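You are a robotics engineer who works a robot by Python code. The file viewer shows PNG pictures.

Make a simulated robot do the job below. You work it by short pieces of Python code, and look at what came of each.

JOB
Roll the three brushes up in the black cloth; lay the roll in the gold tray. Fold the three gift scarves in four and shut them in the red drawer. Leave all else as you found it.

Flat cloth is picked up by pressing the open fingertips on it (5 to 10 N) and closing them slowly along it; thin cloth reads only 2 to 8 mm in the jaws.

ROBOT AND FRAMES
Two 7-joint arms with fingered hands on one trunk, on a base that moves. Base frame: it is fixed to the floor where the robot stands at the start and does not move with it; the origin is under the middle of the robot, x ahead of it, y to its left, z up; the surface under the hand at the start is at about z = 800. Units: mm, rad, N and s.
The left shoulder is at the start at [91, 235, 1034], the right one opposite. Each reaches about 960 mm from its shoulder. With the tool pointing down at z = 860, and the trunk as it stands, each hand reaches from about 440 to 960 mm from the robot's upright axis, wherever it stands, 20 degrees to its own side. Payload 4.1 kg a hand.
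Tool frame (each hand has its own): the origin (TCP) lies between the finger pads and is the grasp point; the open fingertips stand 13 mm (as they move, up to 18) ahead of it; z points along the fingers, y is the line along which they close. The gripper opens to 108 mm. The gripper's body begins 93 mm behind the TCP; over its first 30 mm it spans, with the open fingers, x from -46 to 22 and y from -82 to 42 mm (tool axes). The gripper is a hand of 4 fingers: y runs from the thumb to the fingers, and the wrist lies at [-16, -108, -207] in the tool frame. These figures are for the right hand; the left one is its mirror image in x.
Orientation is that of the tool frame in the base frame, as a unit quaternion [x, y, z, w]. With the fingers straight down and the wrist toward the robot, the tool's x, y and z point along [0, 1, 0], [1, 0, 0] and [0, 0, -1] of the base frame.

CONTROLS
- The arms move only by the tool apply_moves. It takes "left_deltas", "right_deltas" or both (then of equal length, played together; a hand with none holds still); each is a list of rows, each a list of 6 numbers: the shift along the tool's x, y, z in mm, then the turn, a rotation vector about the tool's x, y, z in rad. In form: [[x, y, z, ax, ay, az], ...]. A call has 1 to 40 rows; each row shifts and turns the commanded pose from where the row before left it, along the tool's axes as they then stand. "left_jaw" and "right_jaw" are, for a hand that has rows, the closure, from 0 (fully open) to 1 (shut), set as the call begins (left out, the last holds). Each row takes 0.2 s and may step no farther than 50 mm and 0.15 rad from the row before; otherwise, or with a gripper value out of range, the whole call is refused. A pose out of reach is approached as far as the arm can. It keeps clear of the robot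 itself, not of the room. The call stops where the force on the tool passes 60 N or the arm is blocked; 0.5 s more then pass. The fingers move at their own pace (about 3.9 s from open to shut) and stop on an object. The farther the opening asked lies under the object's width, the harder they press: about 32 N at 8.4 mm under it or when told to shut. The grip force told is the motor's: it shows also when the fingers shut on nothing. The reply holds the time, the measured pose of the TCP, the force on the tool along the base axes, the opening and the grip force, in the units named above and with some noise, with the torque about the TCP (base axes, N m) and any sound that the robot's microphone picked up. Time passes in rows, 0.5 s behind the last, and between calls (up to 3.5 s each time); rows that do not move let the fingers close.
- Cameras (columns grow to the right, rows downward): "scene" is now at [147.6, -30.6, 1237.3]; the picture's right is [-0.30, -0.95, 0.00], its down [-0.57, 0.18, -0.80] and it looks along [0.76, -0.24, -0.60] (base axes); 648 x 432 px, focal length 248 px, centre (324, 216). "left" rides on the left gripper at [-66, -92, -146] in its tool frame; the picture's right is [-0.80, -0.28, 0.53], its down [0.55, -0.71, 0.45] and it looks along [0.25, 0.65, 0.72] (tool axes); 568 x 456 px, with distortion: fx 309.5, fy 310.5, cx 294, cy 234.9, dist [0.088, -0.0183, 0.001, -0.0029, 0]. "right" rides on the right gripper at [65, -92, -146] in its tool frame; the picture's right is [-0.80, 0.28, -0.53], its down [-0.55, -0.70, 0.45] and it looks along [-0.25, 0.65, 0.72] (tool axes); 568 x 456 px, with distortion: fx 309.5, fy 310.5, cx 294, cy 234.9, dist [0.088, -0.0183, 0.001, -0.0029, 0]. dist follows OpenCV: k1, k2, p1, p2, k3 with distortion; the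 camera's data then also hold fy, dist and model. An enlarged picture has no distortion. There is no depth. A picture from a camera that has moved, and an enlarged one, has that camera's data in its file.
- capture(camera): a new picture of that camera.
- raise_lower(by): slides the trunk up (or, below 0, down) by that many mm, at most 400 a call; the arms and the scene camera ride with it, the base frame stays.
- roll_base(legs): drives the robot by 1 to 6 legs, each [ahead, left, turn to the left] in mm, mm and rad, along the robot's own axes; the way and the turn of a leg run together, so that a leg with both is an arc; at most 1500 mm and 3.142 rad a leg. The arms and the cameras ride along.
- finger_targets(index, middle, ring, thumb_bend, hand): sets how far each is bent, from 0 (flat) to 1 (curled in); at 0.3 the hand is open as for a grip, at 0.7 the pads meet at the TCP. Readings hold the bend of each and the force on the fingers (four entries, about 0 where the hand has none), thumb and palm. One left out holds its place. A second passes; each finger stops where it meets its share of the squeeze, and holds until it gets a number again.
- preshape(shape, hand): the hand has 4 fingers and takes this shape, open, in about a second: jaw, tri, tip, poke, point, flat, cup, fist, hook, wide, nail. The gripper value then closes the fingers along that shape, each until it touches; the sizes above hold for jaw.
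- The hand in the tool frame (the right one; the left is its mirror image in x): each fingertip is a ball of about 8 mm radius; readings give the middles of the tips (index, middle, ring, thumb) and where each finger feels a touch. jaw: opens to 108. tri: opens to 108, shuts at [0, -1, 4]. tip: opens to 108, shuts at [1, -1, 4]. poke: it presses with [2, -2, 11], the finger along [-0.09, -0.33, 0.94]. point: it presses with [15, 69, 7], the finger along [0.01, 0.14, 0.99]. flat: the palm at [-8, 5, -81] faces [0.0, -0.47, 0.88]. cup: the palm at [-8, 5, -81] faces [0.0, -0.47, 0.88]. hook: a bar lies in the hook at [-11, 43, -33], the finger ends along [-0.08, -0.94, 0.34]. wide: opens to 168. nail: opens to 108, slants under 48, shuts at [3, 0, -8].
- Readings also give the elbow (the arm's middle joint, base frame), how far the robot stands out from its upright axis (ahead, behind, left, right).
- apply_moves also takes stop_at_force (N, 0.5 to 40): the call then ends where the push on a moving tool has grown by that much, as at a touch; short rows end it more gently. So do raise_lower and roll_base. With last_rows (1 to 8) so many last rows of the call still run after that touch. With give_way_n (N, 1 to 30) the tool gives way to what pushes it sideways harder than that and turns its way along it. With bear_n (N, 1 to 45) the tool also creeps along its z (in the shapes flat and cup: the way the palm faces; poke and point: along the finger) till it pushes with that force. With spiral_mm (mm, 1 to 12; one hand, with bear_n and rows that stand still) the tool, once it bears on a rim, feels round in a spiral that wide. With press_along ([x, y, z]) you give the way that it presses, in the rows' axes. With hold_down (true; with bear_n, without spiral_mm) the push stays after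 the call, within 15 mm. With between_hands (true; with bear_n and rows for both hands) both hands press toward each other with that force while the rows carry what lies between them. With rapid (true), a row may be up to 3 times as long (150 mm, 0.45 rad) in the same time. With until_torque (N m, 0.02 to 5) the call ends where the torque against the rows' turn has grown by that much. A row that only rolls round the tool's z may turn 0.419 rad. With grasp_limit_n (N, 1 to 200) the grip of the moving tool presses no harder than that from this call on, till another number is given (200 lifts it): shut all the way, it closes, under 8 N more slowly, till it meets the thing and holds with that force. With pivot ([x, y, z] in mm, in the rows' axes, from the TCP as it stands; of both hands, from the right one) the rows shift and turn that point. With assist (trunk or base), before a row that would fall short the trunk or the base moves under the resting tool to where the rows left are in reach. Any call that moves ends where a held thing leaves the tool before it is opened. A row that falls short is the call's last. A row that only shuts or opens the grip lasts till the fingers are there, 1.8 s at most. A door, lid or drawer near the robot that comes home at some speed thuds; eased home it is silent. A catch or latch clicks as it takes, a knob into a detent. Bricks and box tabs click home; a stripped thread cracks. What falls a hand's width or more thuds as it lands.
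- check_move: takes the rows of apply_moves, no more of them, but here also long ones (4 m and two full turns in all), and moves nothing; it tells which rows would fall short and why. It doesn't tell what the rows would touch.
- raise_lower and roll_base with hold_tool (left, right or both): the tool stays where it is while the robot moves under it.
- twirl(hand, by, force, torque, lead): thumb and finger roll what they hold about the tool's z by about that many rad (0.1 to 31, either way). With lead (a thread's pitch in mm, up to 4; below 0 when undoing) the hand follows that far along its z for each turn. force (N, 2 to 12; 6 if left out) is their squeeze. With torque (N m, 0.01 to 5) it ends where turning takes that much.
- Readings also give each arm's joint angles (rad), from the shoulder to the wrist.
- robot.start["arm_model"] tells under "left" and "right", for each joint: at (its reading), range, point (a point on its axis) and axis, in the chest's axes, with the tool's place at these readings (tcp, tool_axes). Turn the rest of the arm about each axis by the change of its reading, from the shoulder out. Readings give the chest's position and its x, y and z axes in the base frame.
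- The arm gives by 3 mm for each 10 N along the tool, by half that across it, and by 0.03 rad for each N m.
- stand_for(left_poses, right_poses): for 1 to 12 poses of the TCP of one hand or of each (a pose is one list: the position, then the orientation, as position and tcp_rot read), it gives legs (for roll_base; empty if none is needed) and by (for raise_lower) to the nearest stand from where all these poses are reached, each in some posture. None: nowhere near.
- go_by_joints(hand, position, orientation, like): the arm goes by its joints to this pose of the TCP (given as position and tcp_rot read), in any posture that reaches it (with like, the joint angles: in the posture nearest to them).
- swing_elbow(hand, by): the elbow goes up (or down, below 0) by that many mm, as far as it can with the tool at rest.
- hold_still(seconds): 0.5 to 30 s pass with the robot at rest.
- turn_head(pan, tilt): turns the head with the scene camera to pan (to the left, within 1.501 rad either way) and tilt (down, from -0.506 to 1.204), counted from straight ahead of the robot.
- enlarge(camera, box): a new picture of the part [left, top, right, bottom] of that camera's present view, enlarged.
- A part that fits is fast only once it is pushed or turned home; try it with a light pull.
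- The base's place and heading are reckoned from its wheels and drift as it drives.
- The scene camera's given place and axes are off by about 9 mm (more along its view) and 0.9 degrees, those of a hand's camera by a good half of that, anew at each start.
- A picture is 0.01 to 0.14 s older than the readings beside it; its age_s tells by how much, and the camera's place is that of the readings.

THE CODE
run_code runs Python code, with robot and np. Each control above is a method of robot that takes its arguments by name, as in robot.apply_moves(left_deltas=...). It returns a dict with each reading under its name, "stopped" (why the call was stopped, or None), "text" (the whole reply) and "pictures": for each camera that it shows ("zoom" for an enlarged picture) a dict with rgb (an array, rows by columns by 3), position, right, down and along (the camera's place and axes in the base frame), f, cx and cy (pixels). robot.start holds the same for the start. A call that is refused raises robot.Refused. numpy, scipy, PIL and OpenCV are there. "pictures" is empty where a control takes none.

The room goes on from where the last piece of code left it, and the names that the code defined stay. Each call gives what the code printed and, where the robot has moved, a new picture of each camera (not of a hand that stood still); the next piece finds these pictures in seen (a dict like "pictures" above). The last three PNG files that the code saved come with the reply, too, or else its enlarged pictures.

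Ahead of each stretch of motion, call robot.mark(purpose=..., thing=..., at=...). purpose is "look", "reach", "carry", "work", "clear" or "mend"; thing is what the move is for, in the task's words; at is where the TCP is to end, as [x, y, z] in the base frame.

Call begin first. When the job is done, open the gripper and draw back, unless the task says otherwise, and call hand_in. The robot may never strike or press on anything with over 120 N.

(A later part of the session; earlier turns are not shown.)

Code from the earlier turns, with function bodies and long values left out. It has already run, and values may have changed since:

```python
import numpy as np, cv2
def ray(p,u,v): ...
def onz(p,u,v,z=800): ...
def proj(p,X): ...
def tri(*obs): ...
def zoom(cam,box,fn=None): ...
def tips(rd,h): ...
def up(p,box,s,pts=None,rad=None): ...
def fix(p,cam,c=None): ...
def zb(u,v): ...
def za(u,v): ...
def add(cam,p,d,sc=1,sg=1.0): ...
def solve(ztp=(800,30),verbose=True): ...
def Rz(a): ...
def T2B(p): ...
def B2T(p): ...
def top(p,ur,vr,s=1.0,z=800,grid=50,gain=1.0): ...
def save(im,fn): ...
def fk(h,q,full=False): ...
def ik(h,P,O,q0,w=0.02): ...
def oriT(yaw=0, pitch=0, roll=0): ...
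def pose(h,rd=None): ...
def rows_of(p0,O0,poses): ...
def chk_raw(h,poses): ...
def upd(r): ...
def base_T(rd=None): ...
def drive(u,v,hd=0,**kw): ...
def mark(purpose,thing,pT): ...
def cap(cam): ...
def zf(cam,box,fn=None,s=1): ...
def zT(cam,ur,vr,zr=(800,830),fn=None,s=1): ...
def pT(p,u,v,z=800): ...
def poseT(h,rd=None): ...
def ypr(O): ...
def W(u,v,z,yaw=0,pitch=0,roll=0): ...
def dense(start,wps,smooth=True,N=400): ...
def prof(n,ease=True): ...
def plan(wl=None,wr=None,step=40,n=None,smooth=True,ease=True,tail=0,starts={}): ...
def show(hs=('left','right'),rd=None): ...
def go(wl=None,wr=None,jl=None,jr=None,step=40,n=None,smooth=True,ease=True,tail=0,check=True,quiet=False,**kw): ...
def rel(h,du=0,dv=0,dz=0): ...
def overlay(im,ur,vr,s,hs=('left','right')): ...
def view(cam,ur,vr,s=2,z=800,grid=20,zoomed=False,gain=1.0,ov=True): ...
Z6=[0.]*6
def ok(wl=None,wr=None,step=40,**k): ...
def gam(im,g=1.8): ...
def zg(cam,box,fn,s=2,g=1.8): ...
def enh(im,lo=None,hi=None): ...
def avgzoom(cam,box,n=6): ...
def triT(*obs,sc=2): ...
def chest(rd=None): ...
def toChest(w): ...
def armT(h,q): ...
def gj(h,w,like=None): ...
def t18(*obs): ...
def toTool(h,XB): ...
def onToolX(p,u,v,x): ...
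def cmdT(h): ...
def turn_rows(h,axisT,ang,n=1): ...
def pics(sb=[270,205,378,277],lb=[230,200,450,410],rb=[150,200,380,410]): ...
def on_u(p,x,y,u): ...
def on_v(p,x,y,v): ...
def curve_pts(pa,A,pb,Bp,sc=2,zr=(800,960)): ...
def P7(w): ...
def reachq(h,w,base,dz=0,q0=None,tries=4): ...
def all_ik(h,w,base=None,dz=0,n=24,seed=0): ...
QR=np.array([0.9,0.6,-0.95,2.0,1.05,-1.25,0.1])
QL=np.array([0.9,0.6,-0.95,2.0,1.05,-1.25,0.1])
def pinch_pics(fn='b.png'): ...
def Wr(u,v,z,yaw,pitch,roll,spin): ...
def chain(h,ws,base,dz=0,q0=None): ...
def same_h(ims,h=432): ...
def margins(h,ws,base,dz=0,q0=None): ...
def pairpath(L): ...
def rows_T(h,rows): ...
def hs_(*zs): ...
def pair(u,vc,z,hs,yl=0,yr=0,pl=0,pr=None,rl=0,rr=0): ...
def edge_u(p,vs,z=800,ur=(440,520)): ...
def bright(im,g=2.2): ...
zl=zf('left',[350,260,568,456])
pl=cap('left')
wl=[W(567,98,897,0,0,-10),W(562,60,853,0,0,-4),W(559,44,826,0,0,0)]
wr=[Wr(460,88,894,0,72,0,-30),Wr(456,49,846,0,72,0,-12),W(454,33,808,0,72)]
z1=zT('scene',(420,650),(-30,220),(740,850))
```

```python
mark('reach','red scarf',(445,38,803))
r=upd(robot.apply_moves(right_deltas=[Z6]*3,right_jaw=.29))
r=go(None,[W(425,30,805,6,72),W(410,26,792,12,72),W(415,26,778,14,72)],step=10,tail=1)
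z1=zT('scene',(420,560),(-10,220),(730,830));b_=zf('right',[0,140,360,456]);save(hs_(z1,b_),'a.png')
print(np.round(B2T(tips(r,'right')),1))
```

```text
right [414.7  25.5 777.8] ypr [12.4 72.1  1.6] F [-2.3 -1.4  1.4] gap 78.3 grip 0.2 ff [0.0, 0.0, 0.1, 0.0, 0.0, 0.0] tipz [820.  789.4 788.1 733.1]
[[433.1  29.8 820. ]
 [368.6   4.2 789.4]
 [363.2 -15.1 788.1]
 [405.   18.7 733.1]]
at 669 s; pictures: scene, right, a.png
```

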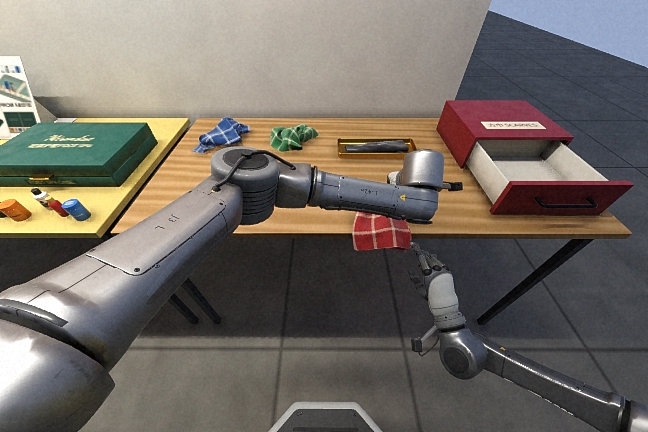

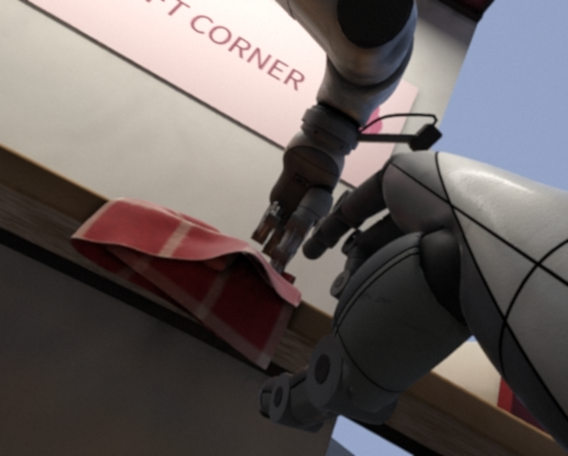

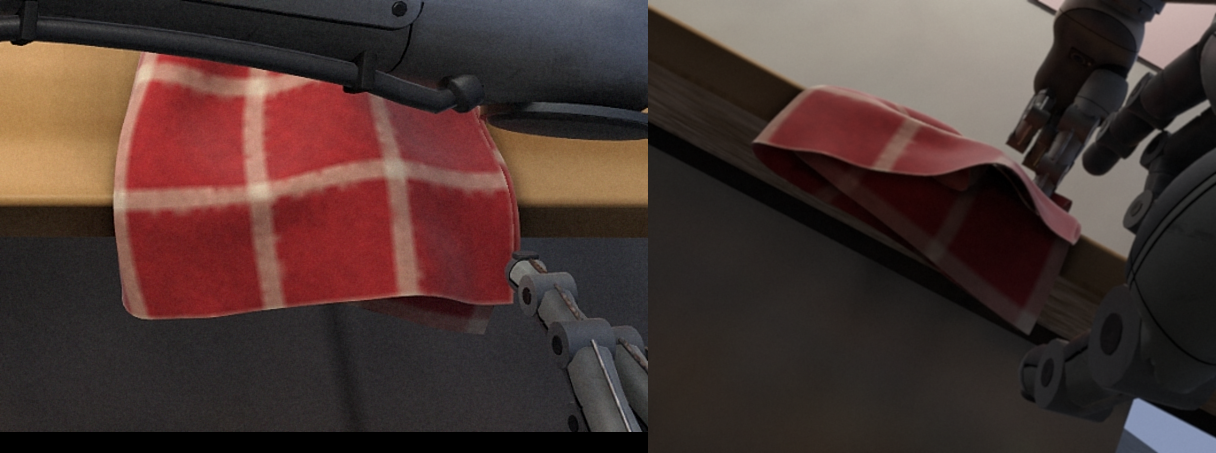

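```python
print('low corner',triT((z1,485,334),(b_,1029-648,335),sc=1))
print('top corner',triT((z1,512,303),(b_,1076-648,243),sc=1))
print('crease end',triT((z1,128,313),(b_,755-648,146),sc=1))
print('stripe',triT((z1,271,310),(b_,882-648,170),sc=1))
save(bright(zf('right',[50,170,330,390])['rgb'].astype(float),1.8),'a.png')
```

```text
low corner (array([459.9,  19.4, 739.4]), [0.3, 0.3])
top corner (array([444.7,  21.2, 782.6]), [1.5, 1.5])
crease end (array([458.6, 170.1, 755.9]), [1.2, 1.2])
stripe (array([449.2, 114.3, 771.4]), [1.4, 1.4])
at 669 s; pictures: a.png
```

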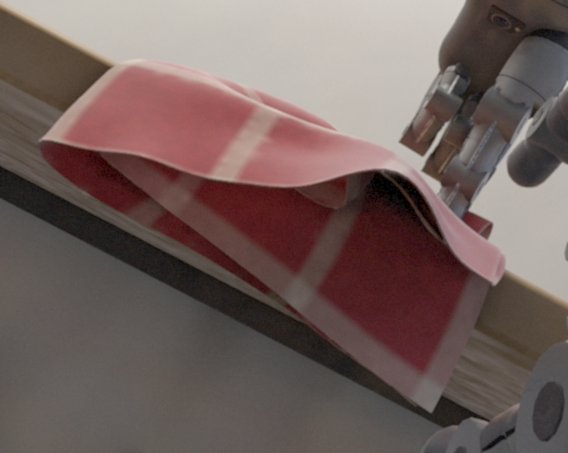

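```python
r=go([W(541,44,822,0,0)],[W(420,28,771,14,72)],step=8,tail=1)
z1=zT('scene',(420,560),(-10,220),(730,830));b_=zf('right',[0,140,360,456]);save(hs_(z1,b_),'a.png');pinch_pics('b.png')
```

```text
left [540.8  44.3 822. ] ypr [ 0.2  0.3 -0.1] F [ 0.8 -0.6  0. ] gap 0.0 grip 24.7 ff [0.0, 0.1, 0.0, 0.0, 0.0, 0.0] tipz [817.3 886.  893.  817.8]
right [419.7  28.5 770.7] ypr [15.2 72.  -1.2] F [-2.  -2.4  1.7] gap 78.3 grip 0.0 ff [0.1, 0.1, 0.1, 0.0, 0.0, 0.1] tipz [812.9 782.6 781.6 726.1]
at 670 s; pictures: scene, right, left, a.png, b.png
```

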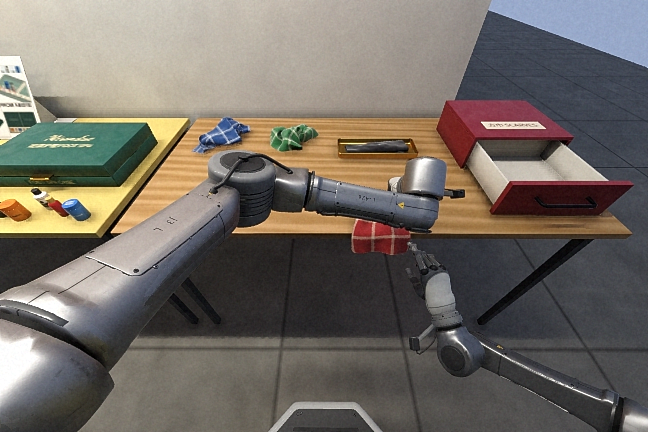

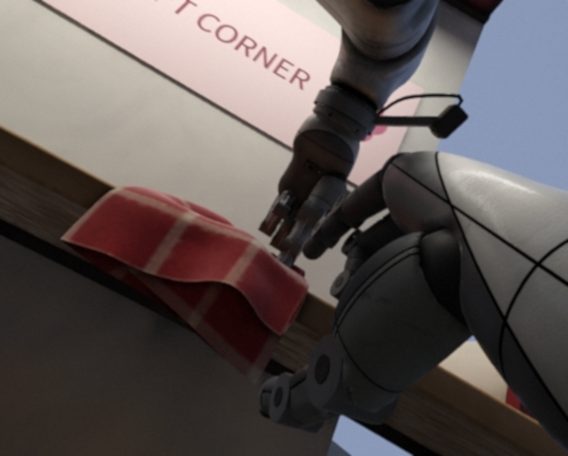

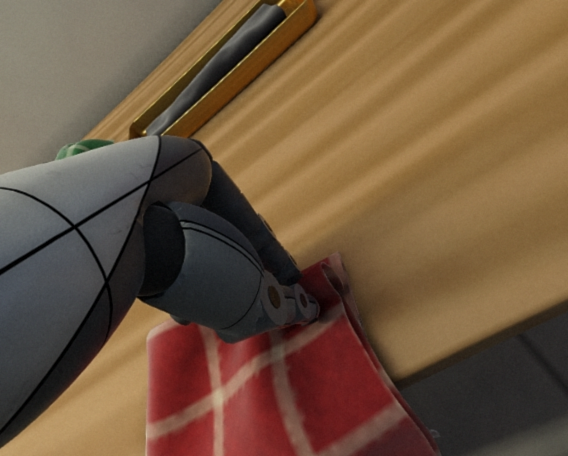

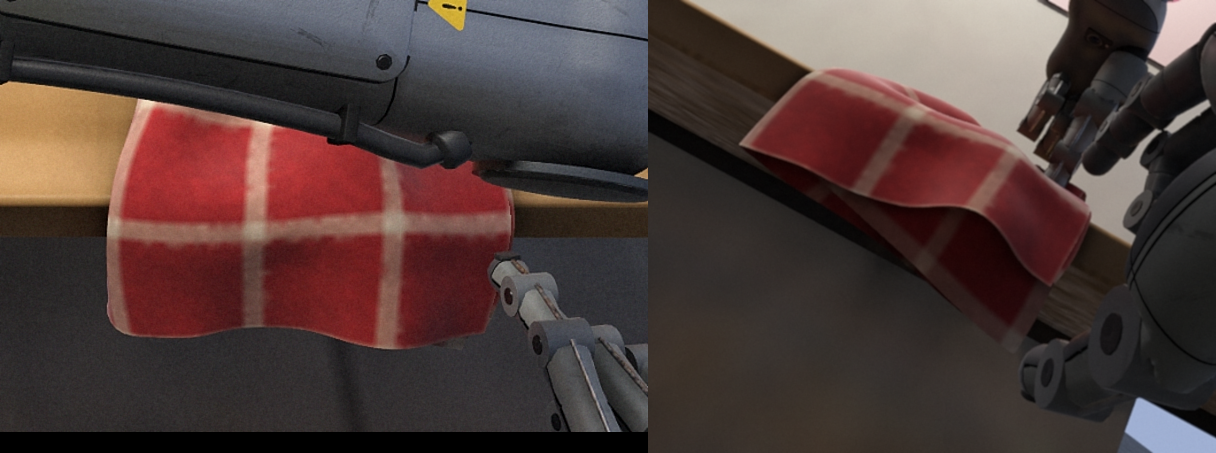

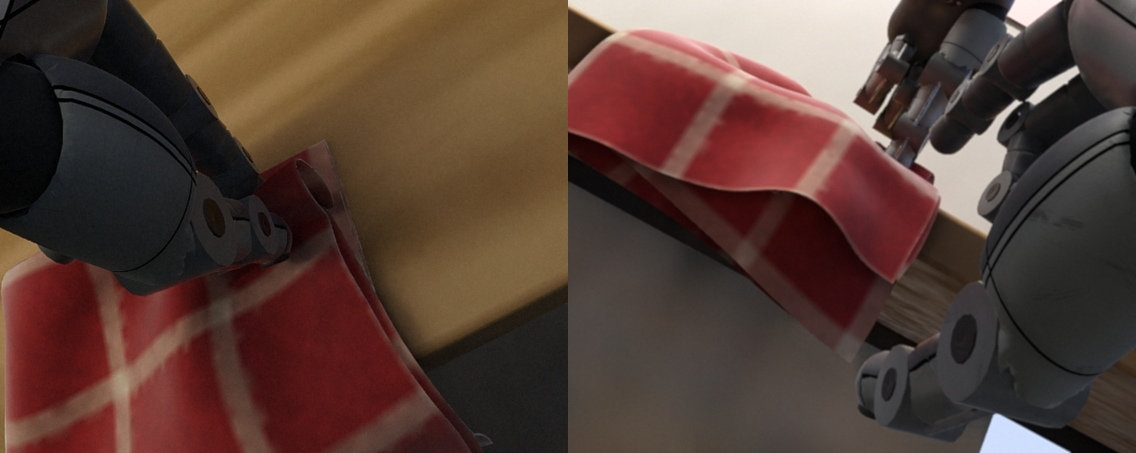

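```python
print('low corner',triT((z1,462,349),(b_,1016-648,352),sc=1),'top corner',triT((z1,487,332),(b_,1055-648,285),sc=1),'crease end',triT((z1,113,328),(b_,742-648,146),sc=1))
print(np.round(B2T(tips(r,'right')),1))
for u in (465,475,485): print(u,on_u(b_,60,130,u),on_u(b_,60,152,u))
```

```text
low corner (array([463.1,  24.3, 723.6]), [0.7, 0.7]) top corner (array([450.1,  23.8, 754.9]), [0.9, 0.9]) crease end (array([459.7, 175.1, 743.6]), [1.3, 1.3])
[[438.1  33.5 812.9]
 [373.7   7.3 782.6]
 [368.3 -12.  781.6]
 [410.1  21.  726.1]]
465 [465.    193.005 743.445] [465.    186.201 735.353]
475 [475.    199.217 744.062] [475.    192.11  735.609]
485 [485.    205.429 744.679] [485.    198.018 735.865]
at 670 s; pictures: none, as the robot has not moved
```

```python
def thumbW(t,yaw,pitch,loc):
    O=oriT(yaw,pitch,0);return (np.array(t,float)-O@np.array(loc),O)
r=go(None,[W(425,30,772,12,86)],jr=.03,step=10,tail=3)
loc=np.array(r['right_fingertips'][3]);print(loc)
wr=[thumbW((450,34,711),12,86,loc),thumbW((478,38,712),12,86,loc)]
print(ok(None,wr))
r=go(None,wr,step=12,smooth=False)
r=go(None,[thumbW((476,38,719),12,86,loc),thumbW((457,38,728),12,85,loc),thumbW((440,38,747),12,82,loc)],step=8)
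z1=zT('scene',(400,560),(-10,220),(730,830));b_=zf('right',[0,140,400,456]);save(hs_(z1,b_),'a.png')
```

```text
right [425.3  29.9 772.3] ypr [13.7 85.7 -1.5] F [-2.6 -2.7  2.5] gap 103.4 grip 0.0 ff [0.0, 0.0, 0.0, 0.1, 0.1, 0.0] tipz [831.8 772.1 768.6 711.9]
[ -6.2 -60.4   2.1]
(True, 'every row is in reach')
right [478.7  43.9 772.2] ypr [ 6.8 86.1  5.4] F [-2.  -2.3  1.5] gap 103.4 grip 0.1 ff [0.0, 0.0, 0.1, 0.1, 0.1, 0.0] tipz [831.7 771.5 767.8 711.8]
right [445.   45.8 807.5] ypr [12.  82.  -0.6] F [-1.  -3.6  1.7] gap 103.4 grip 0.1 ff [0.0, 0.0, 0.0, 0.1, 0.1, 0.0] tipz [866.4 810.5 807.7 747.4]
at 678 s; pictures: scene, right, a.png
```

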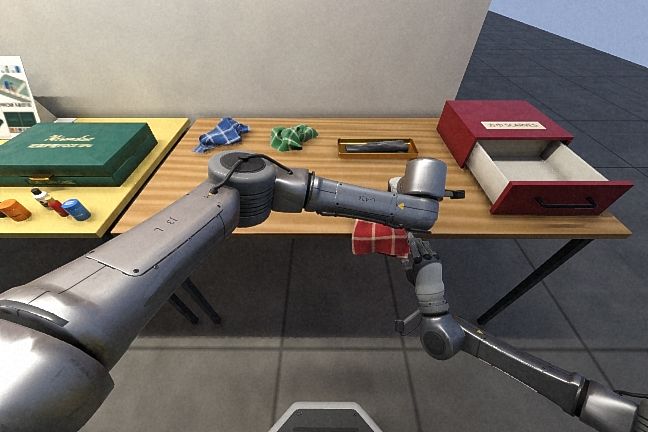

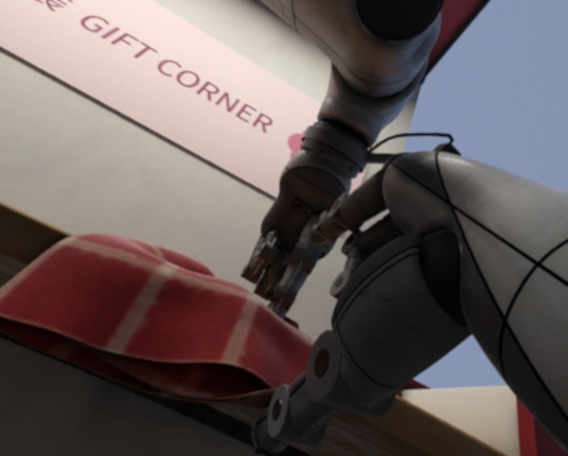

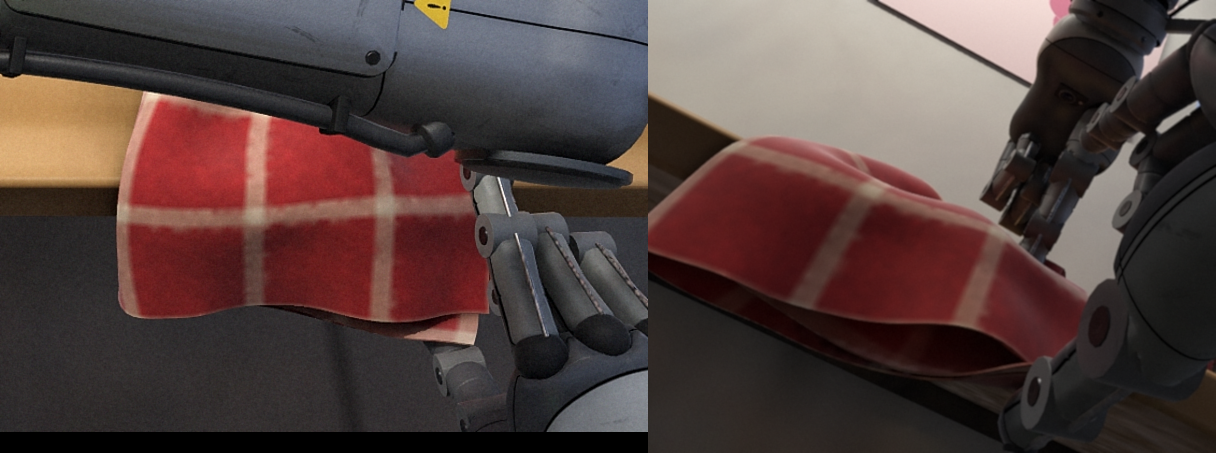

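```python
N=12
ts=np.array([(440,38,747),(434,38,762),(433,38,775),(437,38,785),(443,38,789)],float)
ws=[]
for i in range(1,N+1):
    s=i/N;t=np.array([np.interp(s*4,range(5),ts[:,k]) for k in range(3)])
    sj=min(1,i/11.5);l=np.array([-6.2,-60.4,2.1])*(1-sj)+np.array([-2.2,-28.5,2.6])*sj
    ws.append(thumbW(t,12+2*s,82-10*s,l))
rows=rows_of(*poseT('right'),ws)
r=upd(robot.apply_moves(right_deltas=rows,right_jaw=.63));show(['right'])
print(np.round(B2T(tips(r,'right')),1))
z1=zT('scene',(400,560),(-10,220),(730,830));b_=zf('right',[0,140,400,456]);save(hs_(z1,b_),'a.png')
```

```text
right [448.8  41.6 816.8] ypr [13.6 72.2  0.6] F [-2.3 -2.1  0.1] gap 40.5 grip 0.1 ff [0.0, 0.0, 0.0, 0.0, 0.0, 0.1] tipz [842.7 828.5 827.1 788.6]
[[461.1  44.1 842.7]
 [402.8  20.2 828.5]
 [398.2   1.3 827.1]
 [443.6  38.  788.6]]
at 681 s; pictures: scene, right, a.png
```

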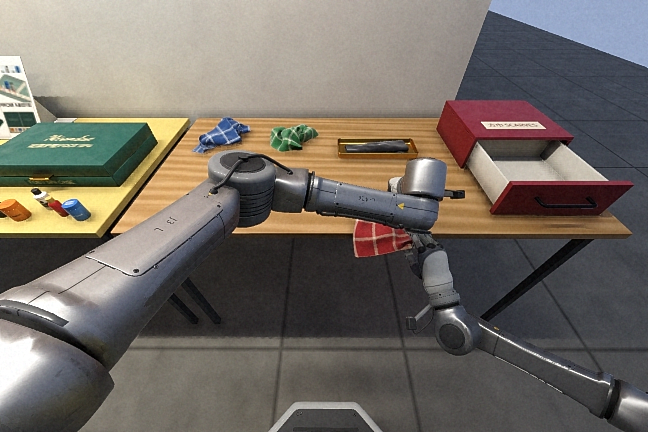

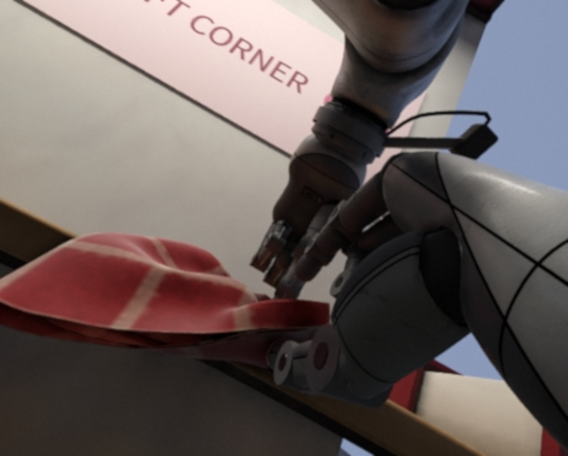

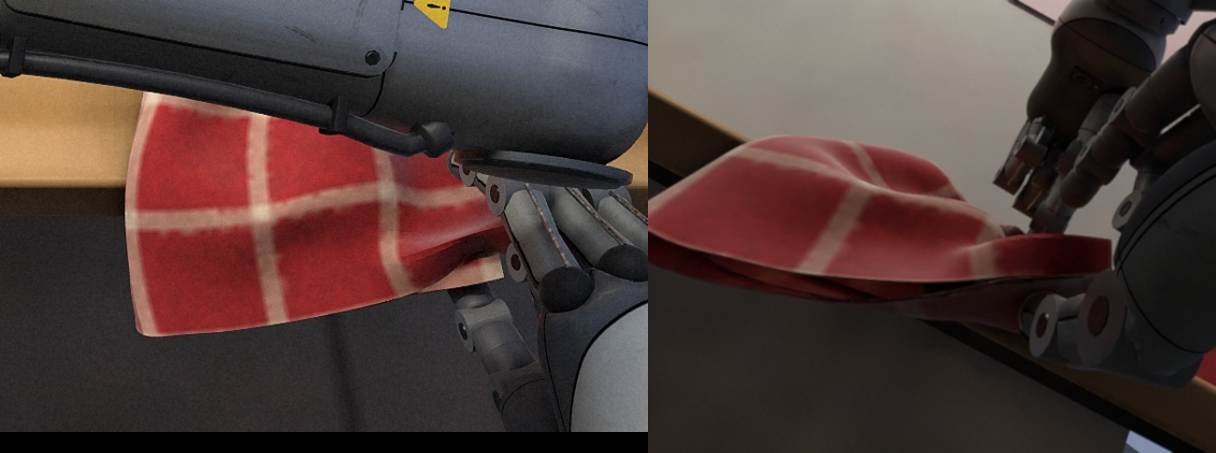

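```python
z1=zT('scene',(410,480),(10,90),(780,820));b_=zf('right',[220,260,350,380]);save(bright(hs_(z1,b_).astype(float),1.5),'a.png')
tp=tips(r,'right');print(proj(z1,tp))
```

```text
[[381.004   4.033]
 [574.432 317.926]
 [689.556 345.225]
 [364.364 261.438]]
at 681 s; pictures: a.png
```

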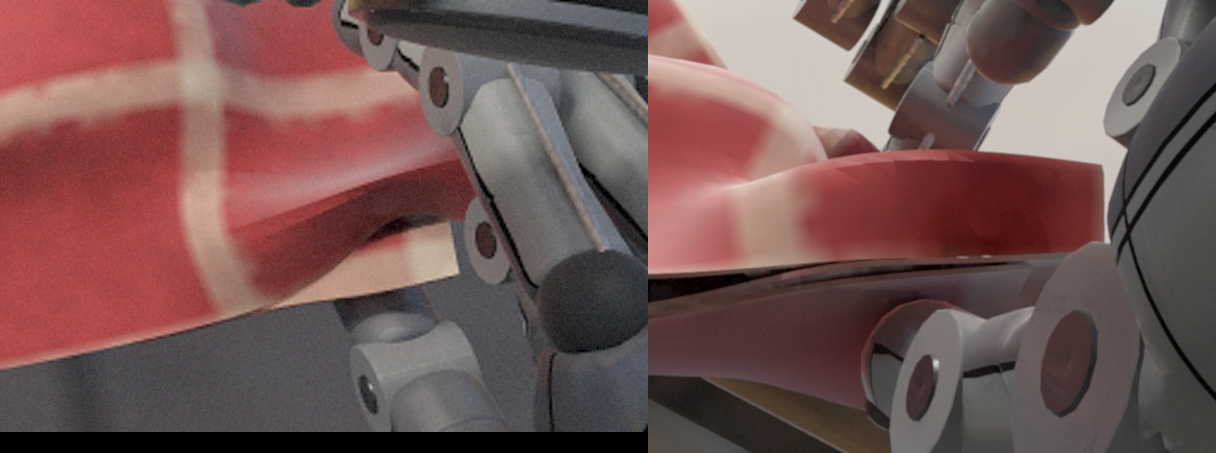

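```python
r=go([W(556,44,822,0,0)],None,step=8)
z1=zT('scene',(410,480),(10,90),(780,820));b_=zf('right',[220,260,350,380]);save(bright(hs_(z1,b_).astype(float),1.5),'a.png')
```

```text
left [556.4  43.8 822.3] ypr [ 0.1 -0.4  0. ] F [-0.5 -0.6  1.6] gap 0.0 grip 24.8 ff [0.1, 0.1, 0.0, 0.0, 0.0, 0.1] tipz [817.6 886.3 893.4 818.3]
at 682 s; pictures: scene, left, a.png
```

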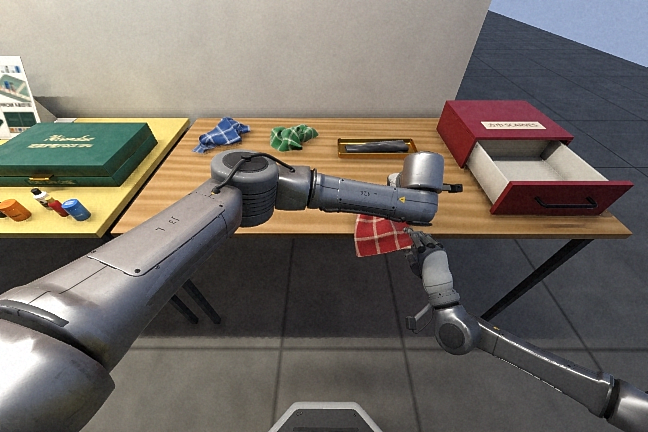

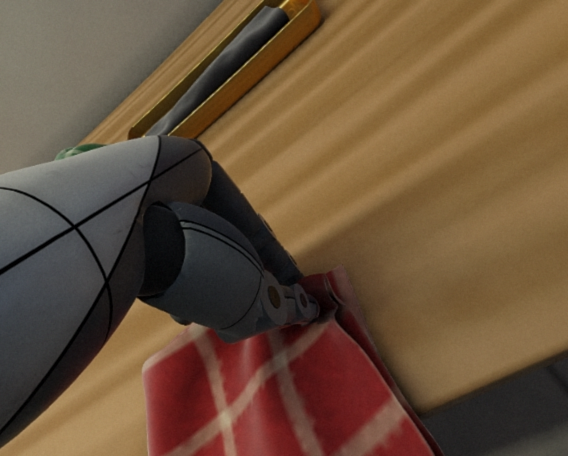

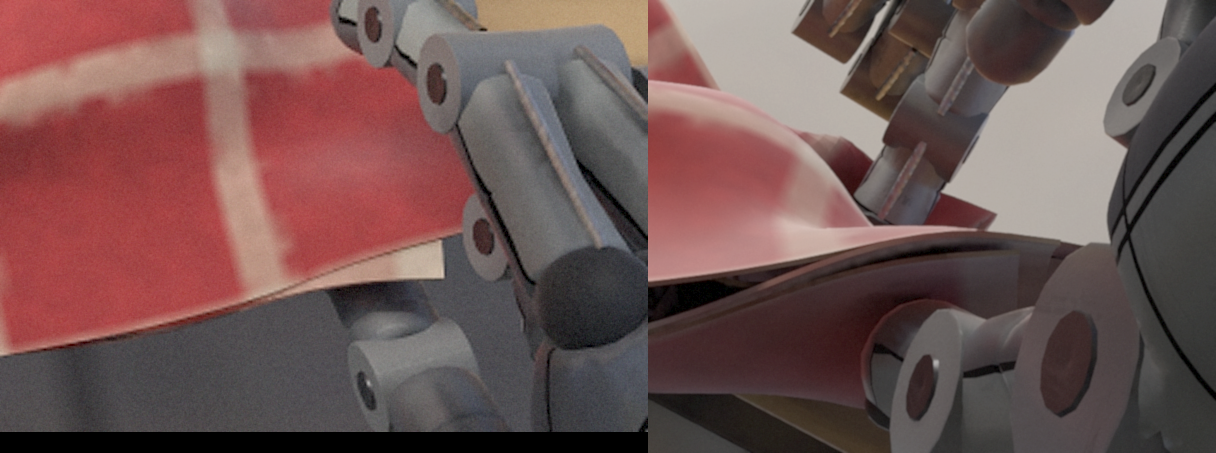

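```python
p0,O0=poseT('right')
r=go([W(547,44,821,0,0)],[(p0+[4,1,0],O0)],step=5)
z1=zT('scene',(410,480),(10,90),(780,820));b_=zf('right',[220,260,350,380]);save(bright(hs_(z1,b_).astype(float),1.5),'a.png')
```

```text
left [546.5  43.6 821.1] ypr [0.1 0.2 0. ] F [ 0.5 -1.1  0.7] gap 0.0 grip 24.7 ff [0.0, 0.0, 0.0, 0.0, 0.0, 0.0] tipz [816.4 885.1 892.2 817. ]
right [452.4  42.9 816.6] ypr [13.6 72.2  0.6] F [-1.7 -3.1 -0.2] gap 40.5 grip 0.1 ff [0.0, 0.1, 0.1, 0.1, 0.1, 0.0] tipz [842.5 828.3 826.9 788.4]
at 683 s; pictures: scene, right, left, a.png
```

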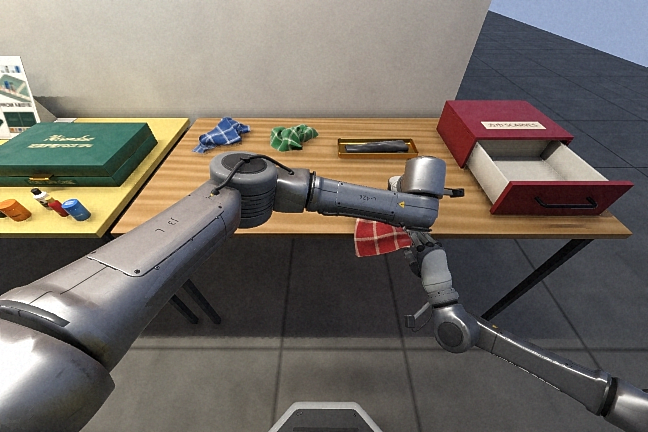

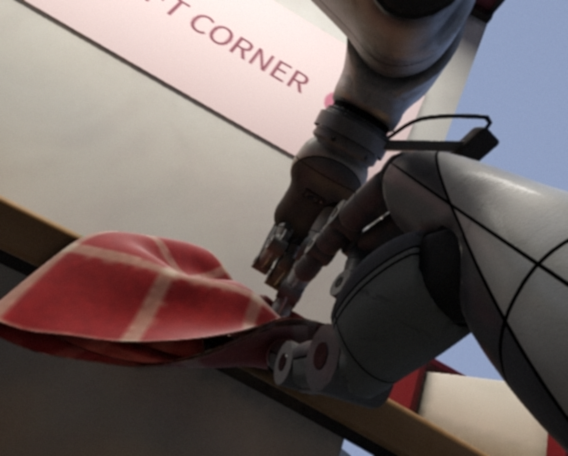

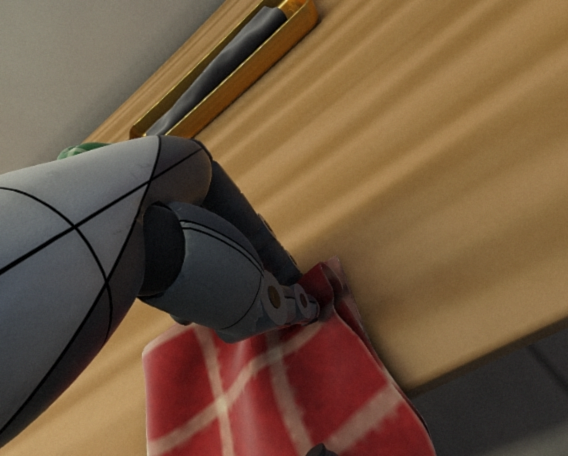

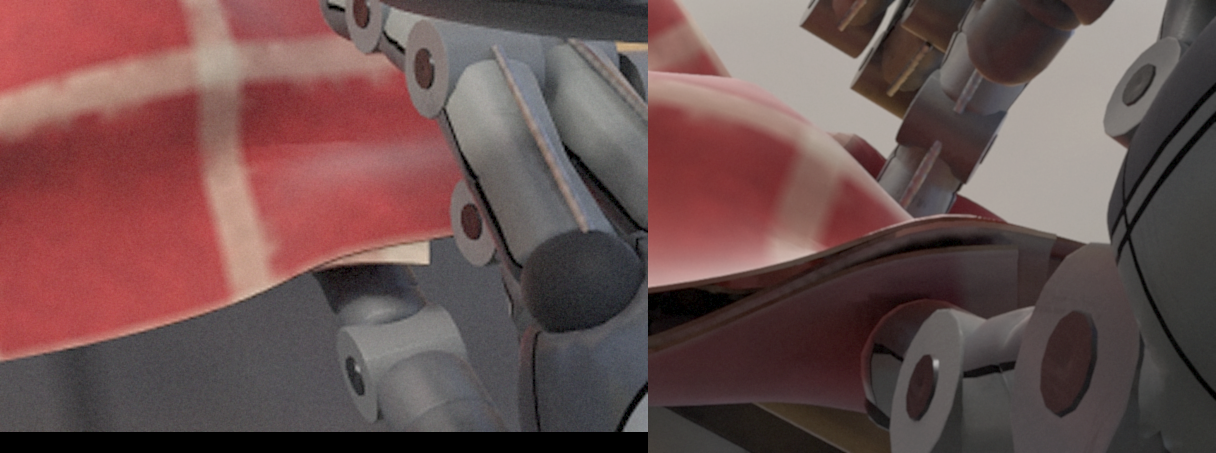

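```python
r=go(None,[W(447,41,799,14,72)],jr=1,n=7,ease=False,tail=4,grasp_limit_n=25)
b0=zf('right',[200,240,370,390])
mark('reach','red scarf',(448,155,800))
r=upd(robot.apply_moves(left_deltas=[Z6]*2,left_jaw=.70))
wl=[W(550,46,862,0,0),W(535,140,905,-4,15),W(470,215,880,-9,45),W(410,200,815,-13,72),W(405,172,782,-14,80)]
print(ok(wl,None))
r=go(wl[:1],None,step=20,quiet=True)
r=go(wl[1:],None,jl=.2,step=35)
a=zf('left',[200,150,568,456]);z1=zT('scene',(400,600),(-10,220),(730,830));b_=zf('right',[0,140,400,456]);save(hs_(z1,a,b_),'a.png');save(bright(b0['rgb'].astype(float),1.6),'b.png')
```

```text
right [448.   40.8 799.7] ypr [14.8 72.1 -0.8] F [-1.5 -3.1  1.3] gap 0.0 grip 25.1 ff [0.0, 0.1, 0.0, 0.1, 0.0, 0.0] tipz [802.4 814.1 814.  788.2]
(True, 'every row is in reach')
left [405.3 172.5 782.6] ypr [-12.9  80.1  -1.6] F [0.2 1.7 0.7] gap 87.1 grip 0.1 ff [0.0, 0.0, 0.0, 0.0, 0.1, 0.1] tipz [830.8 788.2 784.4 732.4]
at 692 s; pictures: scene, right, left, a.png, b.png
```

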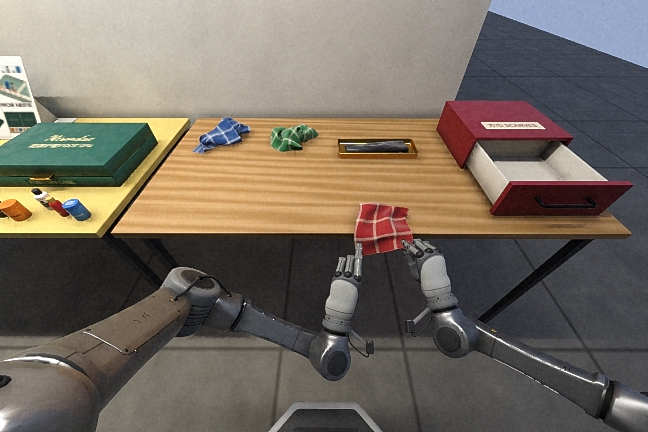

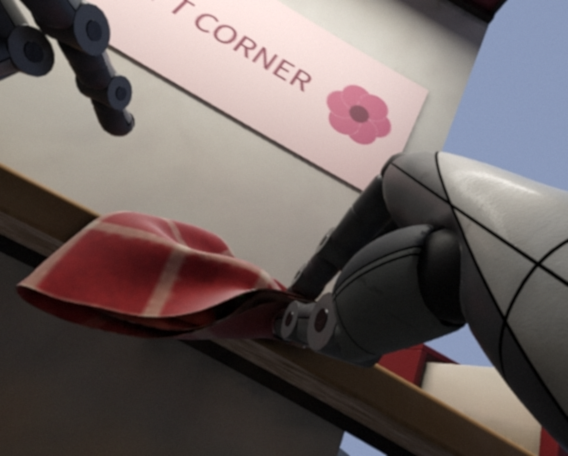

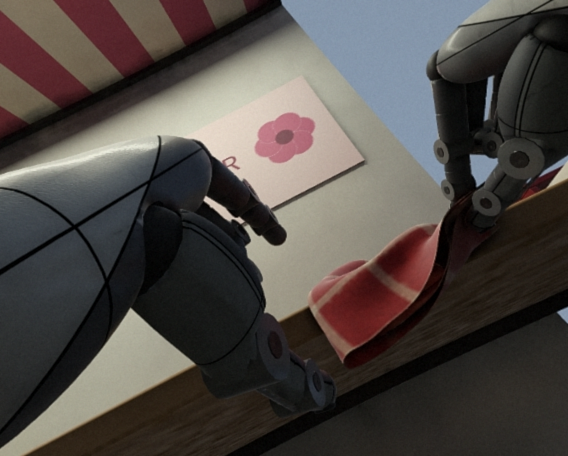

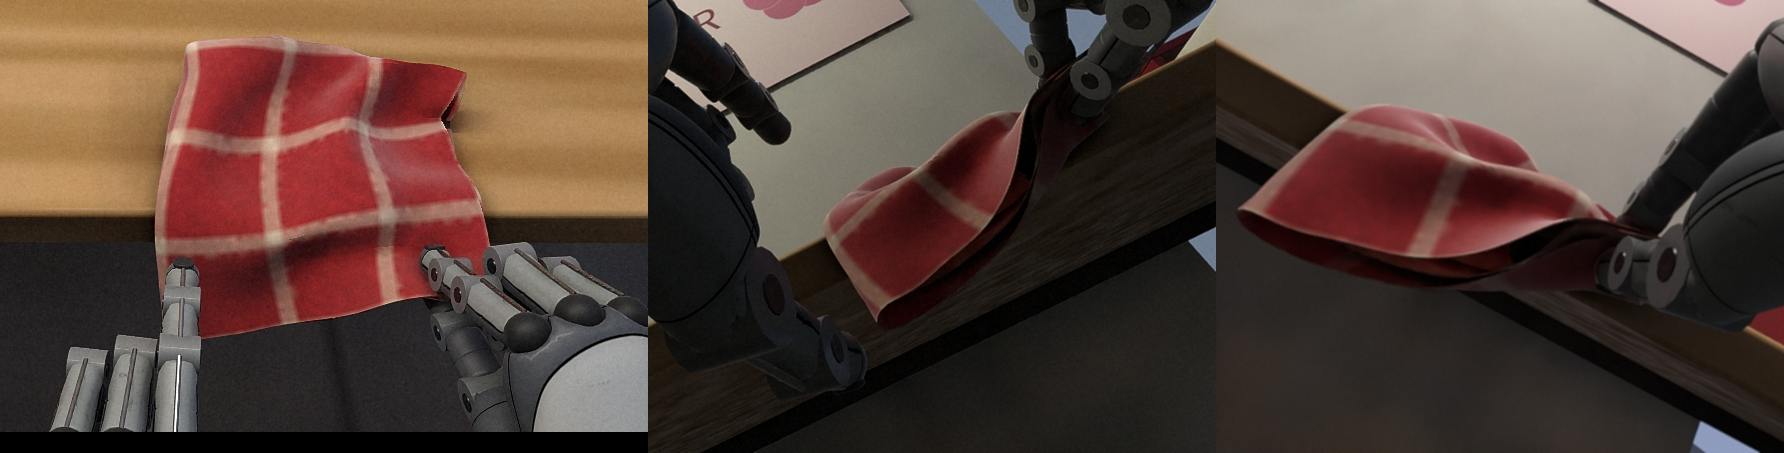

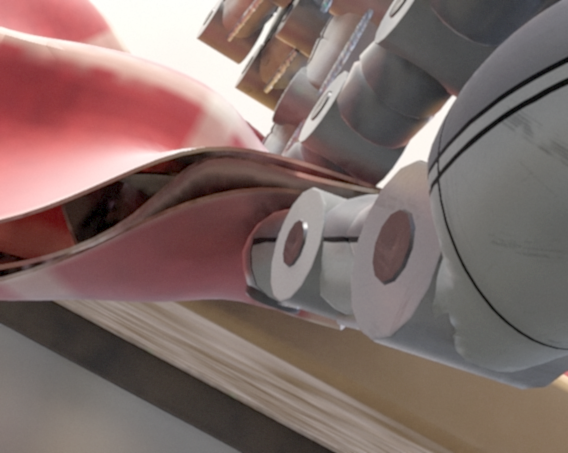

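```python
print('crease end',triT((a,232,325),(b_,24,210),sc=1))
print('stripe end top',triT((a,982-648,228),(b_,1420-1216,254),(z1,288,325),sc=1))
print('crease stripe',triT((a,836-648,240),(b_,1342-1216,125),(z1,163,248),sc=1))
print(np.round(B2T(tips(r,'left')),1), r['left_fingertips'])
```

```text
crease end (array([450.4, 165.9, 743.3]), [0.5, 0.5])
stripe end top (array([445.4, 107.5, 758.3]), [1.4, 1.9, 1.0])
crease stripe (array([469. , 169.3, 788.4]), [1.1, 1.3, 1.4])
[[417.2 169.3 830.8]
 [358.2 194.5 788.2]
 [354.7 214.  784.4]
 [400.8 179.9 732.4]] [[-0.3, 49.6, 3.8], [9.5, -3.3, -51.4], [27.5, -8.4, -58.9], [6.3, -50.5, 2.5]]
at 692 s; pictures: none, as the robot has not moved
```

```python
locL=np.array(r['left_fingertips'][3])
r=go([thumbW((440,155,730),-14,80,locL),thumbW((469,148,731),-14,80,locL)],None,step=15,smooth=False,quiet=True)
N=10
ts=np.array([(469,148,731),(464,149,745),(452,152,765),(445,156,780),(445,157,788)],float)
ws=[]
for i in range(1,N+1):
    s=i/N;t=np.array([np.interp(s*4,range(5),ts[:,k]) for k in range(3)])
    sj=min(1,i/9);l=locL*(1-sj)+np.array([2.2,-28.5,2.6])*sj
    ws.append(thumbW(t,-14,80-8*s,l))
r=upd(robot.apply_moves(left_deltas=rows_of(*poseT('left'),ws),left_jaw=.63));show(['left'])
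print(np.round(B2T(tips(r,'left')),1))
a=zf('left',[220,180,520,420]);z1=zT('scene',(400,520),(10,200),(760,830));b_=zf('right',[0,140,330,400]);save(bright(hs_(z1,a,b_).astype(float),1.4),'a.png')
```

```text
left [450.  153.5 815.5] ypr [-14.   72.2   0.1] F [ 0.2  1.7 -0.1] gap 37.6 grip 0.1 ff [0.0, 0.1, 0.0, 0.1, 0.0, 0.0] tipz [840.3 827.4 826.3 787.4]
[[462.5 151.3 840.3]
 [403.2 175.1 827.4]
 [398.9 193.8 826.3]
 [445.7 157.1 787.4]]
at 697 s; pictures: scene, left, a.png
```

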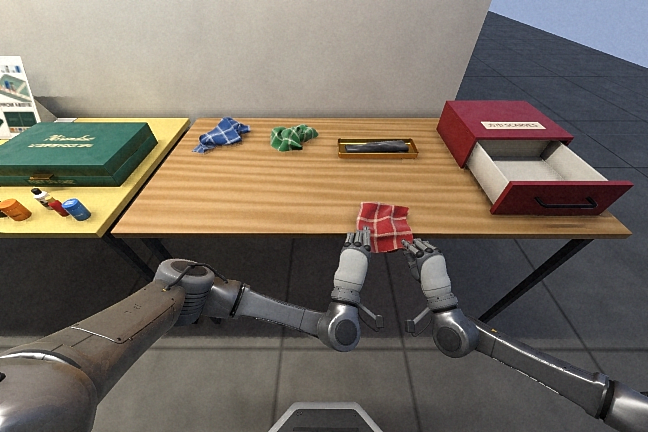

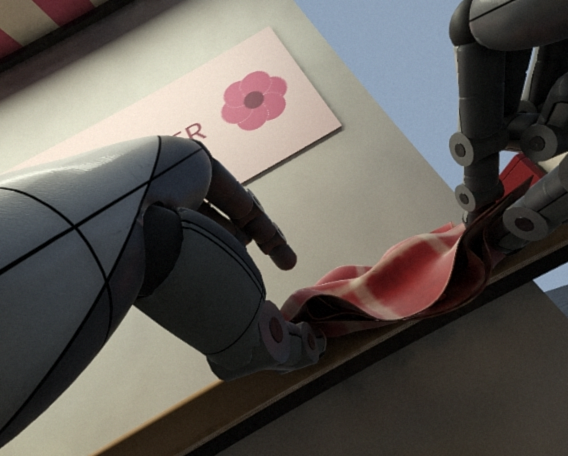

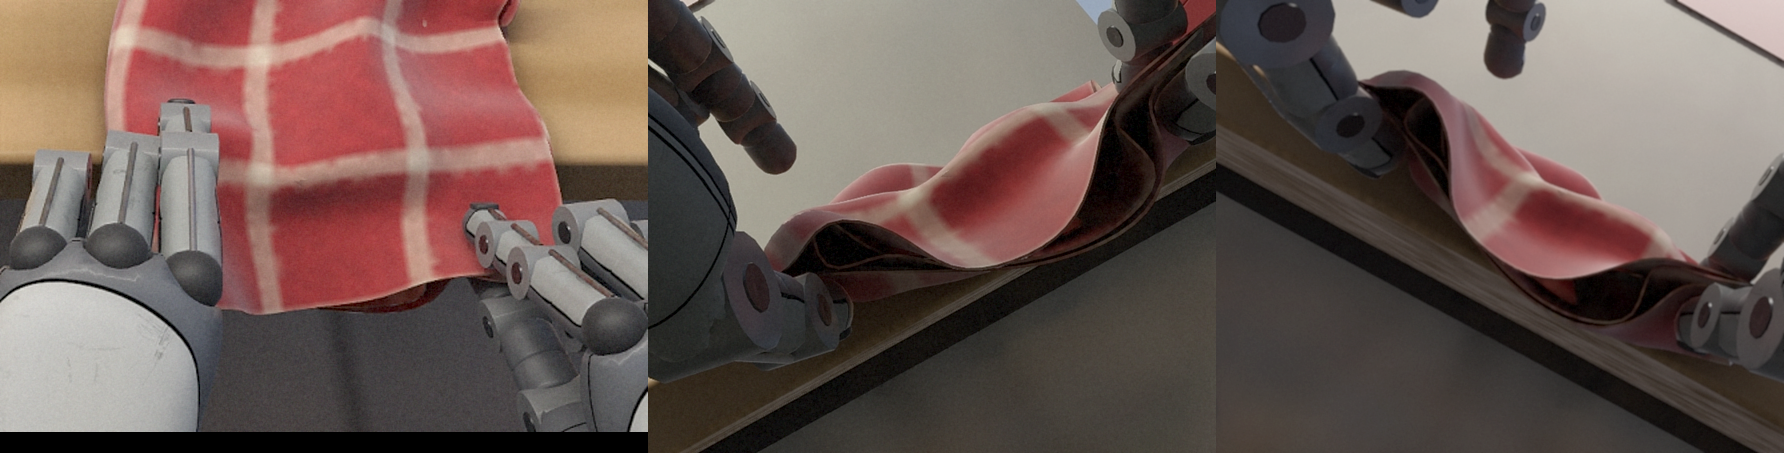

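```python
r=go([W(447,154,799,-14,72)],None,jl=1,n=7,ease=False,tail=4,grasp_limit_n=25)
mark('carry','red scarf',(520,100,985))
wl=[W(452,157,835,-14,66),W(480,160,900,-13,52),W(515,161,985,-12,35)];wr=[W(452,41,835,14,66),W(480,40,900,13,52),W(515,40,985,12,35)]
print(ok(wl,wr))
r=go(wl,wr,step=25,tail=1)
a=zf('left',[290,130,568,440]);b_=zf('right',[0,140,380,456]);save(bright(hs_(a,b_).astype(float),1.5),'a.png')
```

```text
left [447.5 154.7 799.3] ypr [-14.   72.2   0.3] F [0.2 1.6 0.7] gap 0.0 grip 25.4 ff [0.0, 0.1, 0.0, 0.0, 0.0, 0.0] tipz [804.4 814.3 815.  790.4]
(True, 'every row is in reach')
left [515.4 159.5 984.4] ypr [-12.4  34.7   0.1] F [-1.  -1.   0.1] gap 0.0 grip 25.2 ff [0.0, 0.0, 0.1, 0.0, 0.1, 0.0] tipz [ 984.1 1034.9 1040.1  976.4]
right [515.4  40.2 984.5] ypr [12.4 34.7 -0. ] F [-1.3 -3.7  2.5] gap 0.0 grip 24.9 ff [0.0, 0.0, 0.0, 0.0, 0.1, 0.0] tipz [ 983.4 1034.7 1040.6  975.2]
at 703 s; pictures: scene, right, left, a.png
```

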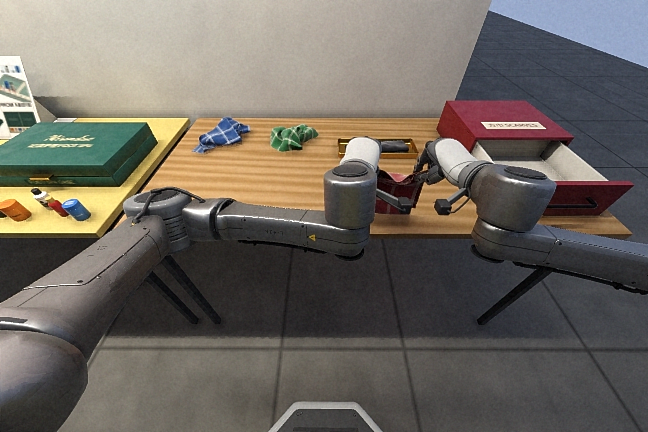

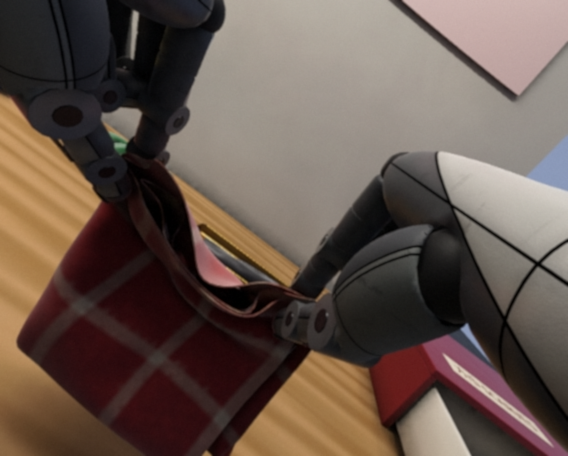

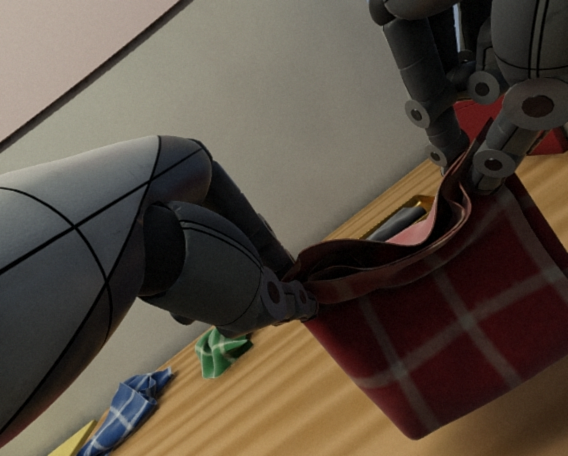

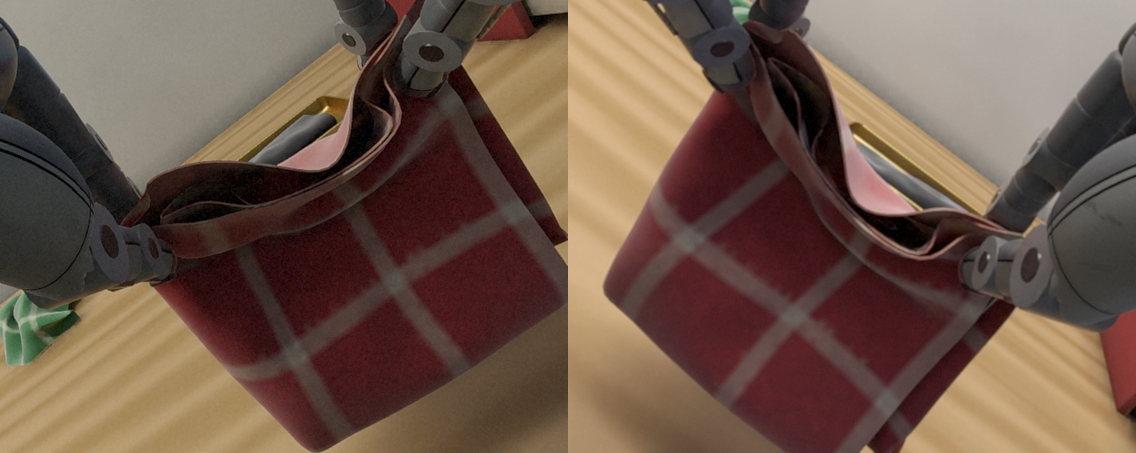

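```python
def dpair(u,z,p,vc=-388,hs=65,toe=11,lean=0): return W(u,vc+hs,z,-toe,p,-lean),W(u,vc-hs,z,toe,p,lean)
for bu in (-60,-20,20,60):
    P=[dpair(bu+640,1090,30),dpair(700,1060,30),dpair(745,985,30),dpair(700,920,20,toe=10,lean=3),dpair(632,845,3,toe=8,lean=6),dpair(632,960,3,toe=8,lean=6)]
    print(bu,[(float(a),float(b),c) for a,b,c in margins('left',[p[0] for p in P],(bu,-388),0,QL)])
    print(bu,[(float(a),float(b),c) for a,b,c in margins('right',[p[1] for p in P],(bu,-388),0,QR)])
wl=[W(545,245,1050,-11,32),W(545,313,1090,-11,30)];wr=[W(545,118,1050,11,32),W(545,183,1090,11,30)]
print(ok(wl,wr))
```

```text
-60 [(0.0, 0.24, 4), (0.0, 0.65, 4), (0.0, 0.85, 4), (0.0, 0.76, 4), (0.0, 0.69, 4), (0.0, 0.53, 6)]
-60 [(0.0, 0.24, 4), (0.0, 0.64, 4), (0.0, 0.84, 4), (0.0, 0.76, 4), (0.0, 0.68, 4), (0.0, 0.53, 6)]
-20 [(0.0, 0.24, 4), (0.0, 0.51, 4), (0.0, 0.7, 4), (0.0, 0.62, 4), (0.0, 0.55, 4), (0.0, 0.46, 6)]
-20 [(0.0, 0.24, 4), (0.0, 0.5, 4), (0.0, 0.69, 4), (0.0, 0.61, 4), (0.0, 0.54, 4), (0.0, 0.45, 6)]
20 [(0.0, 0.24, 4), (0.0, 0.37, 4), (0.0, 0.56, 4), (0.0, 0.49, 4), (0.0, 0.42, 4), (0.0, 0.33, 4)]
20 [(0.0, 0.24, 4), (0.0, 0.37, 4), (0.0, 0.55, 4), (0.0, 0.48, 4), (0.0, 0.42, 4), (0.0, 0.33, 4)]
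60 [(0.0, 0.24, 4), (0.0, 0.25, 4), (0.0, 0.43, 4), (0.0, 0.36, 4), (0.0, 0.3, 4), (0.0, 0.21, 4)]
60 [(0.0, 0.24, 4), (0.0, 0.24, 4), (0.0, 0.42, 4), (0.0, 0.35, 4), (0.0, 0.3, 4), (0.0, 0.2, 4)]
(True, 'every row is in reach')
at 704 s; pictures: scene
```

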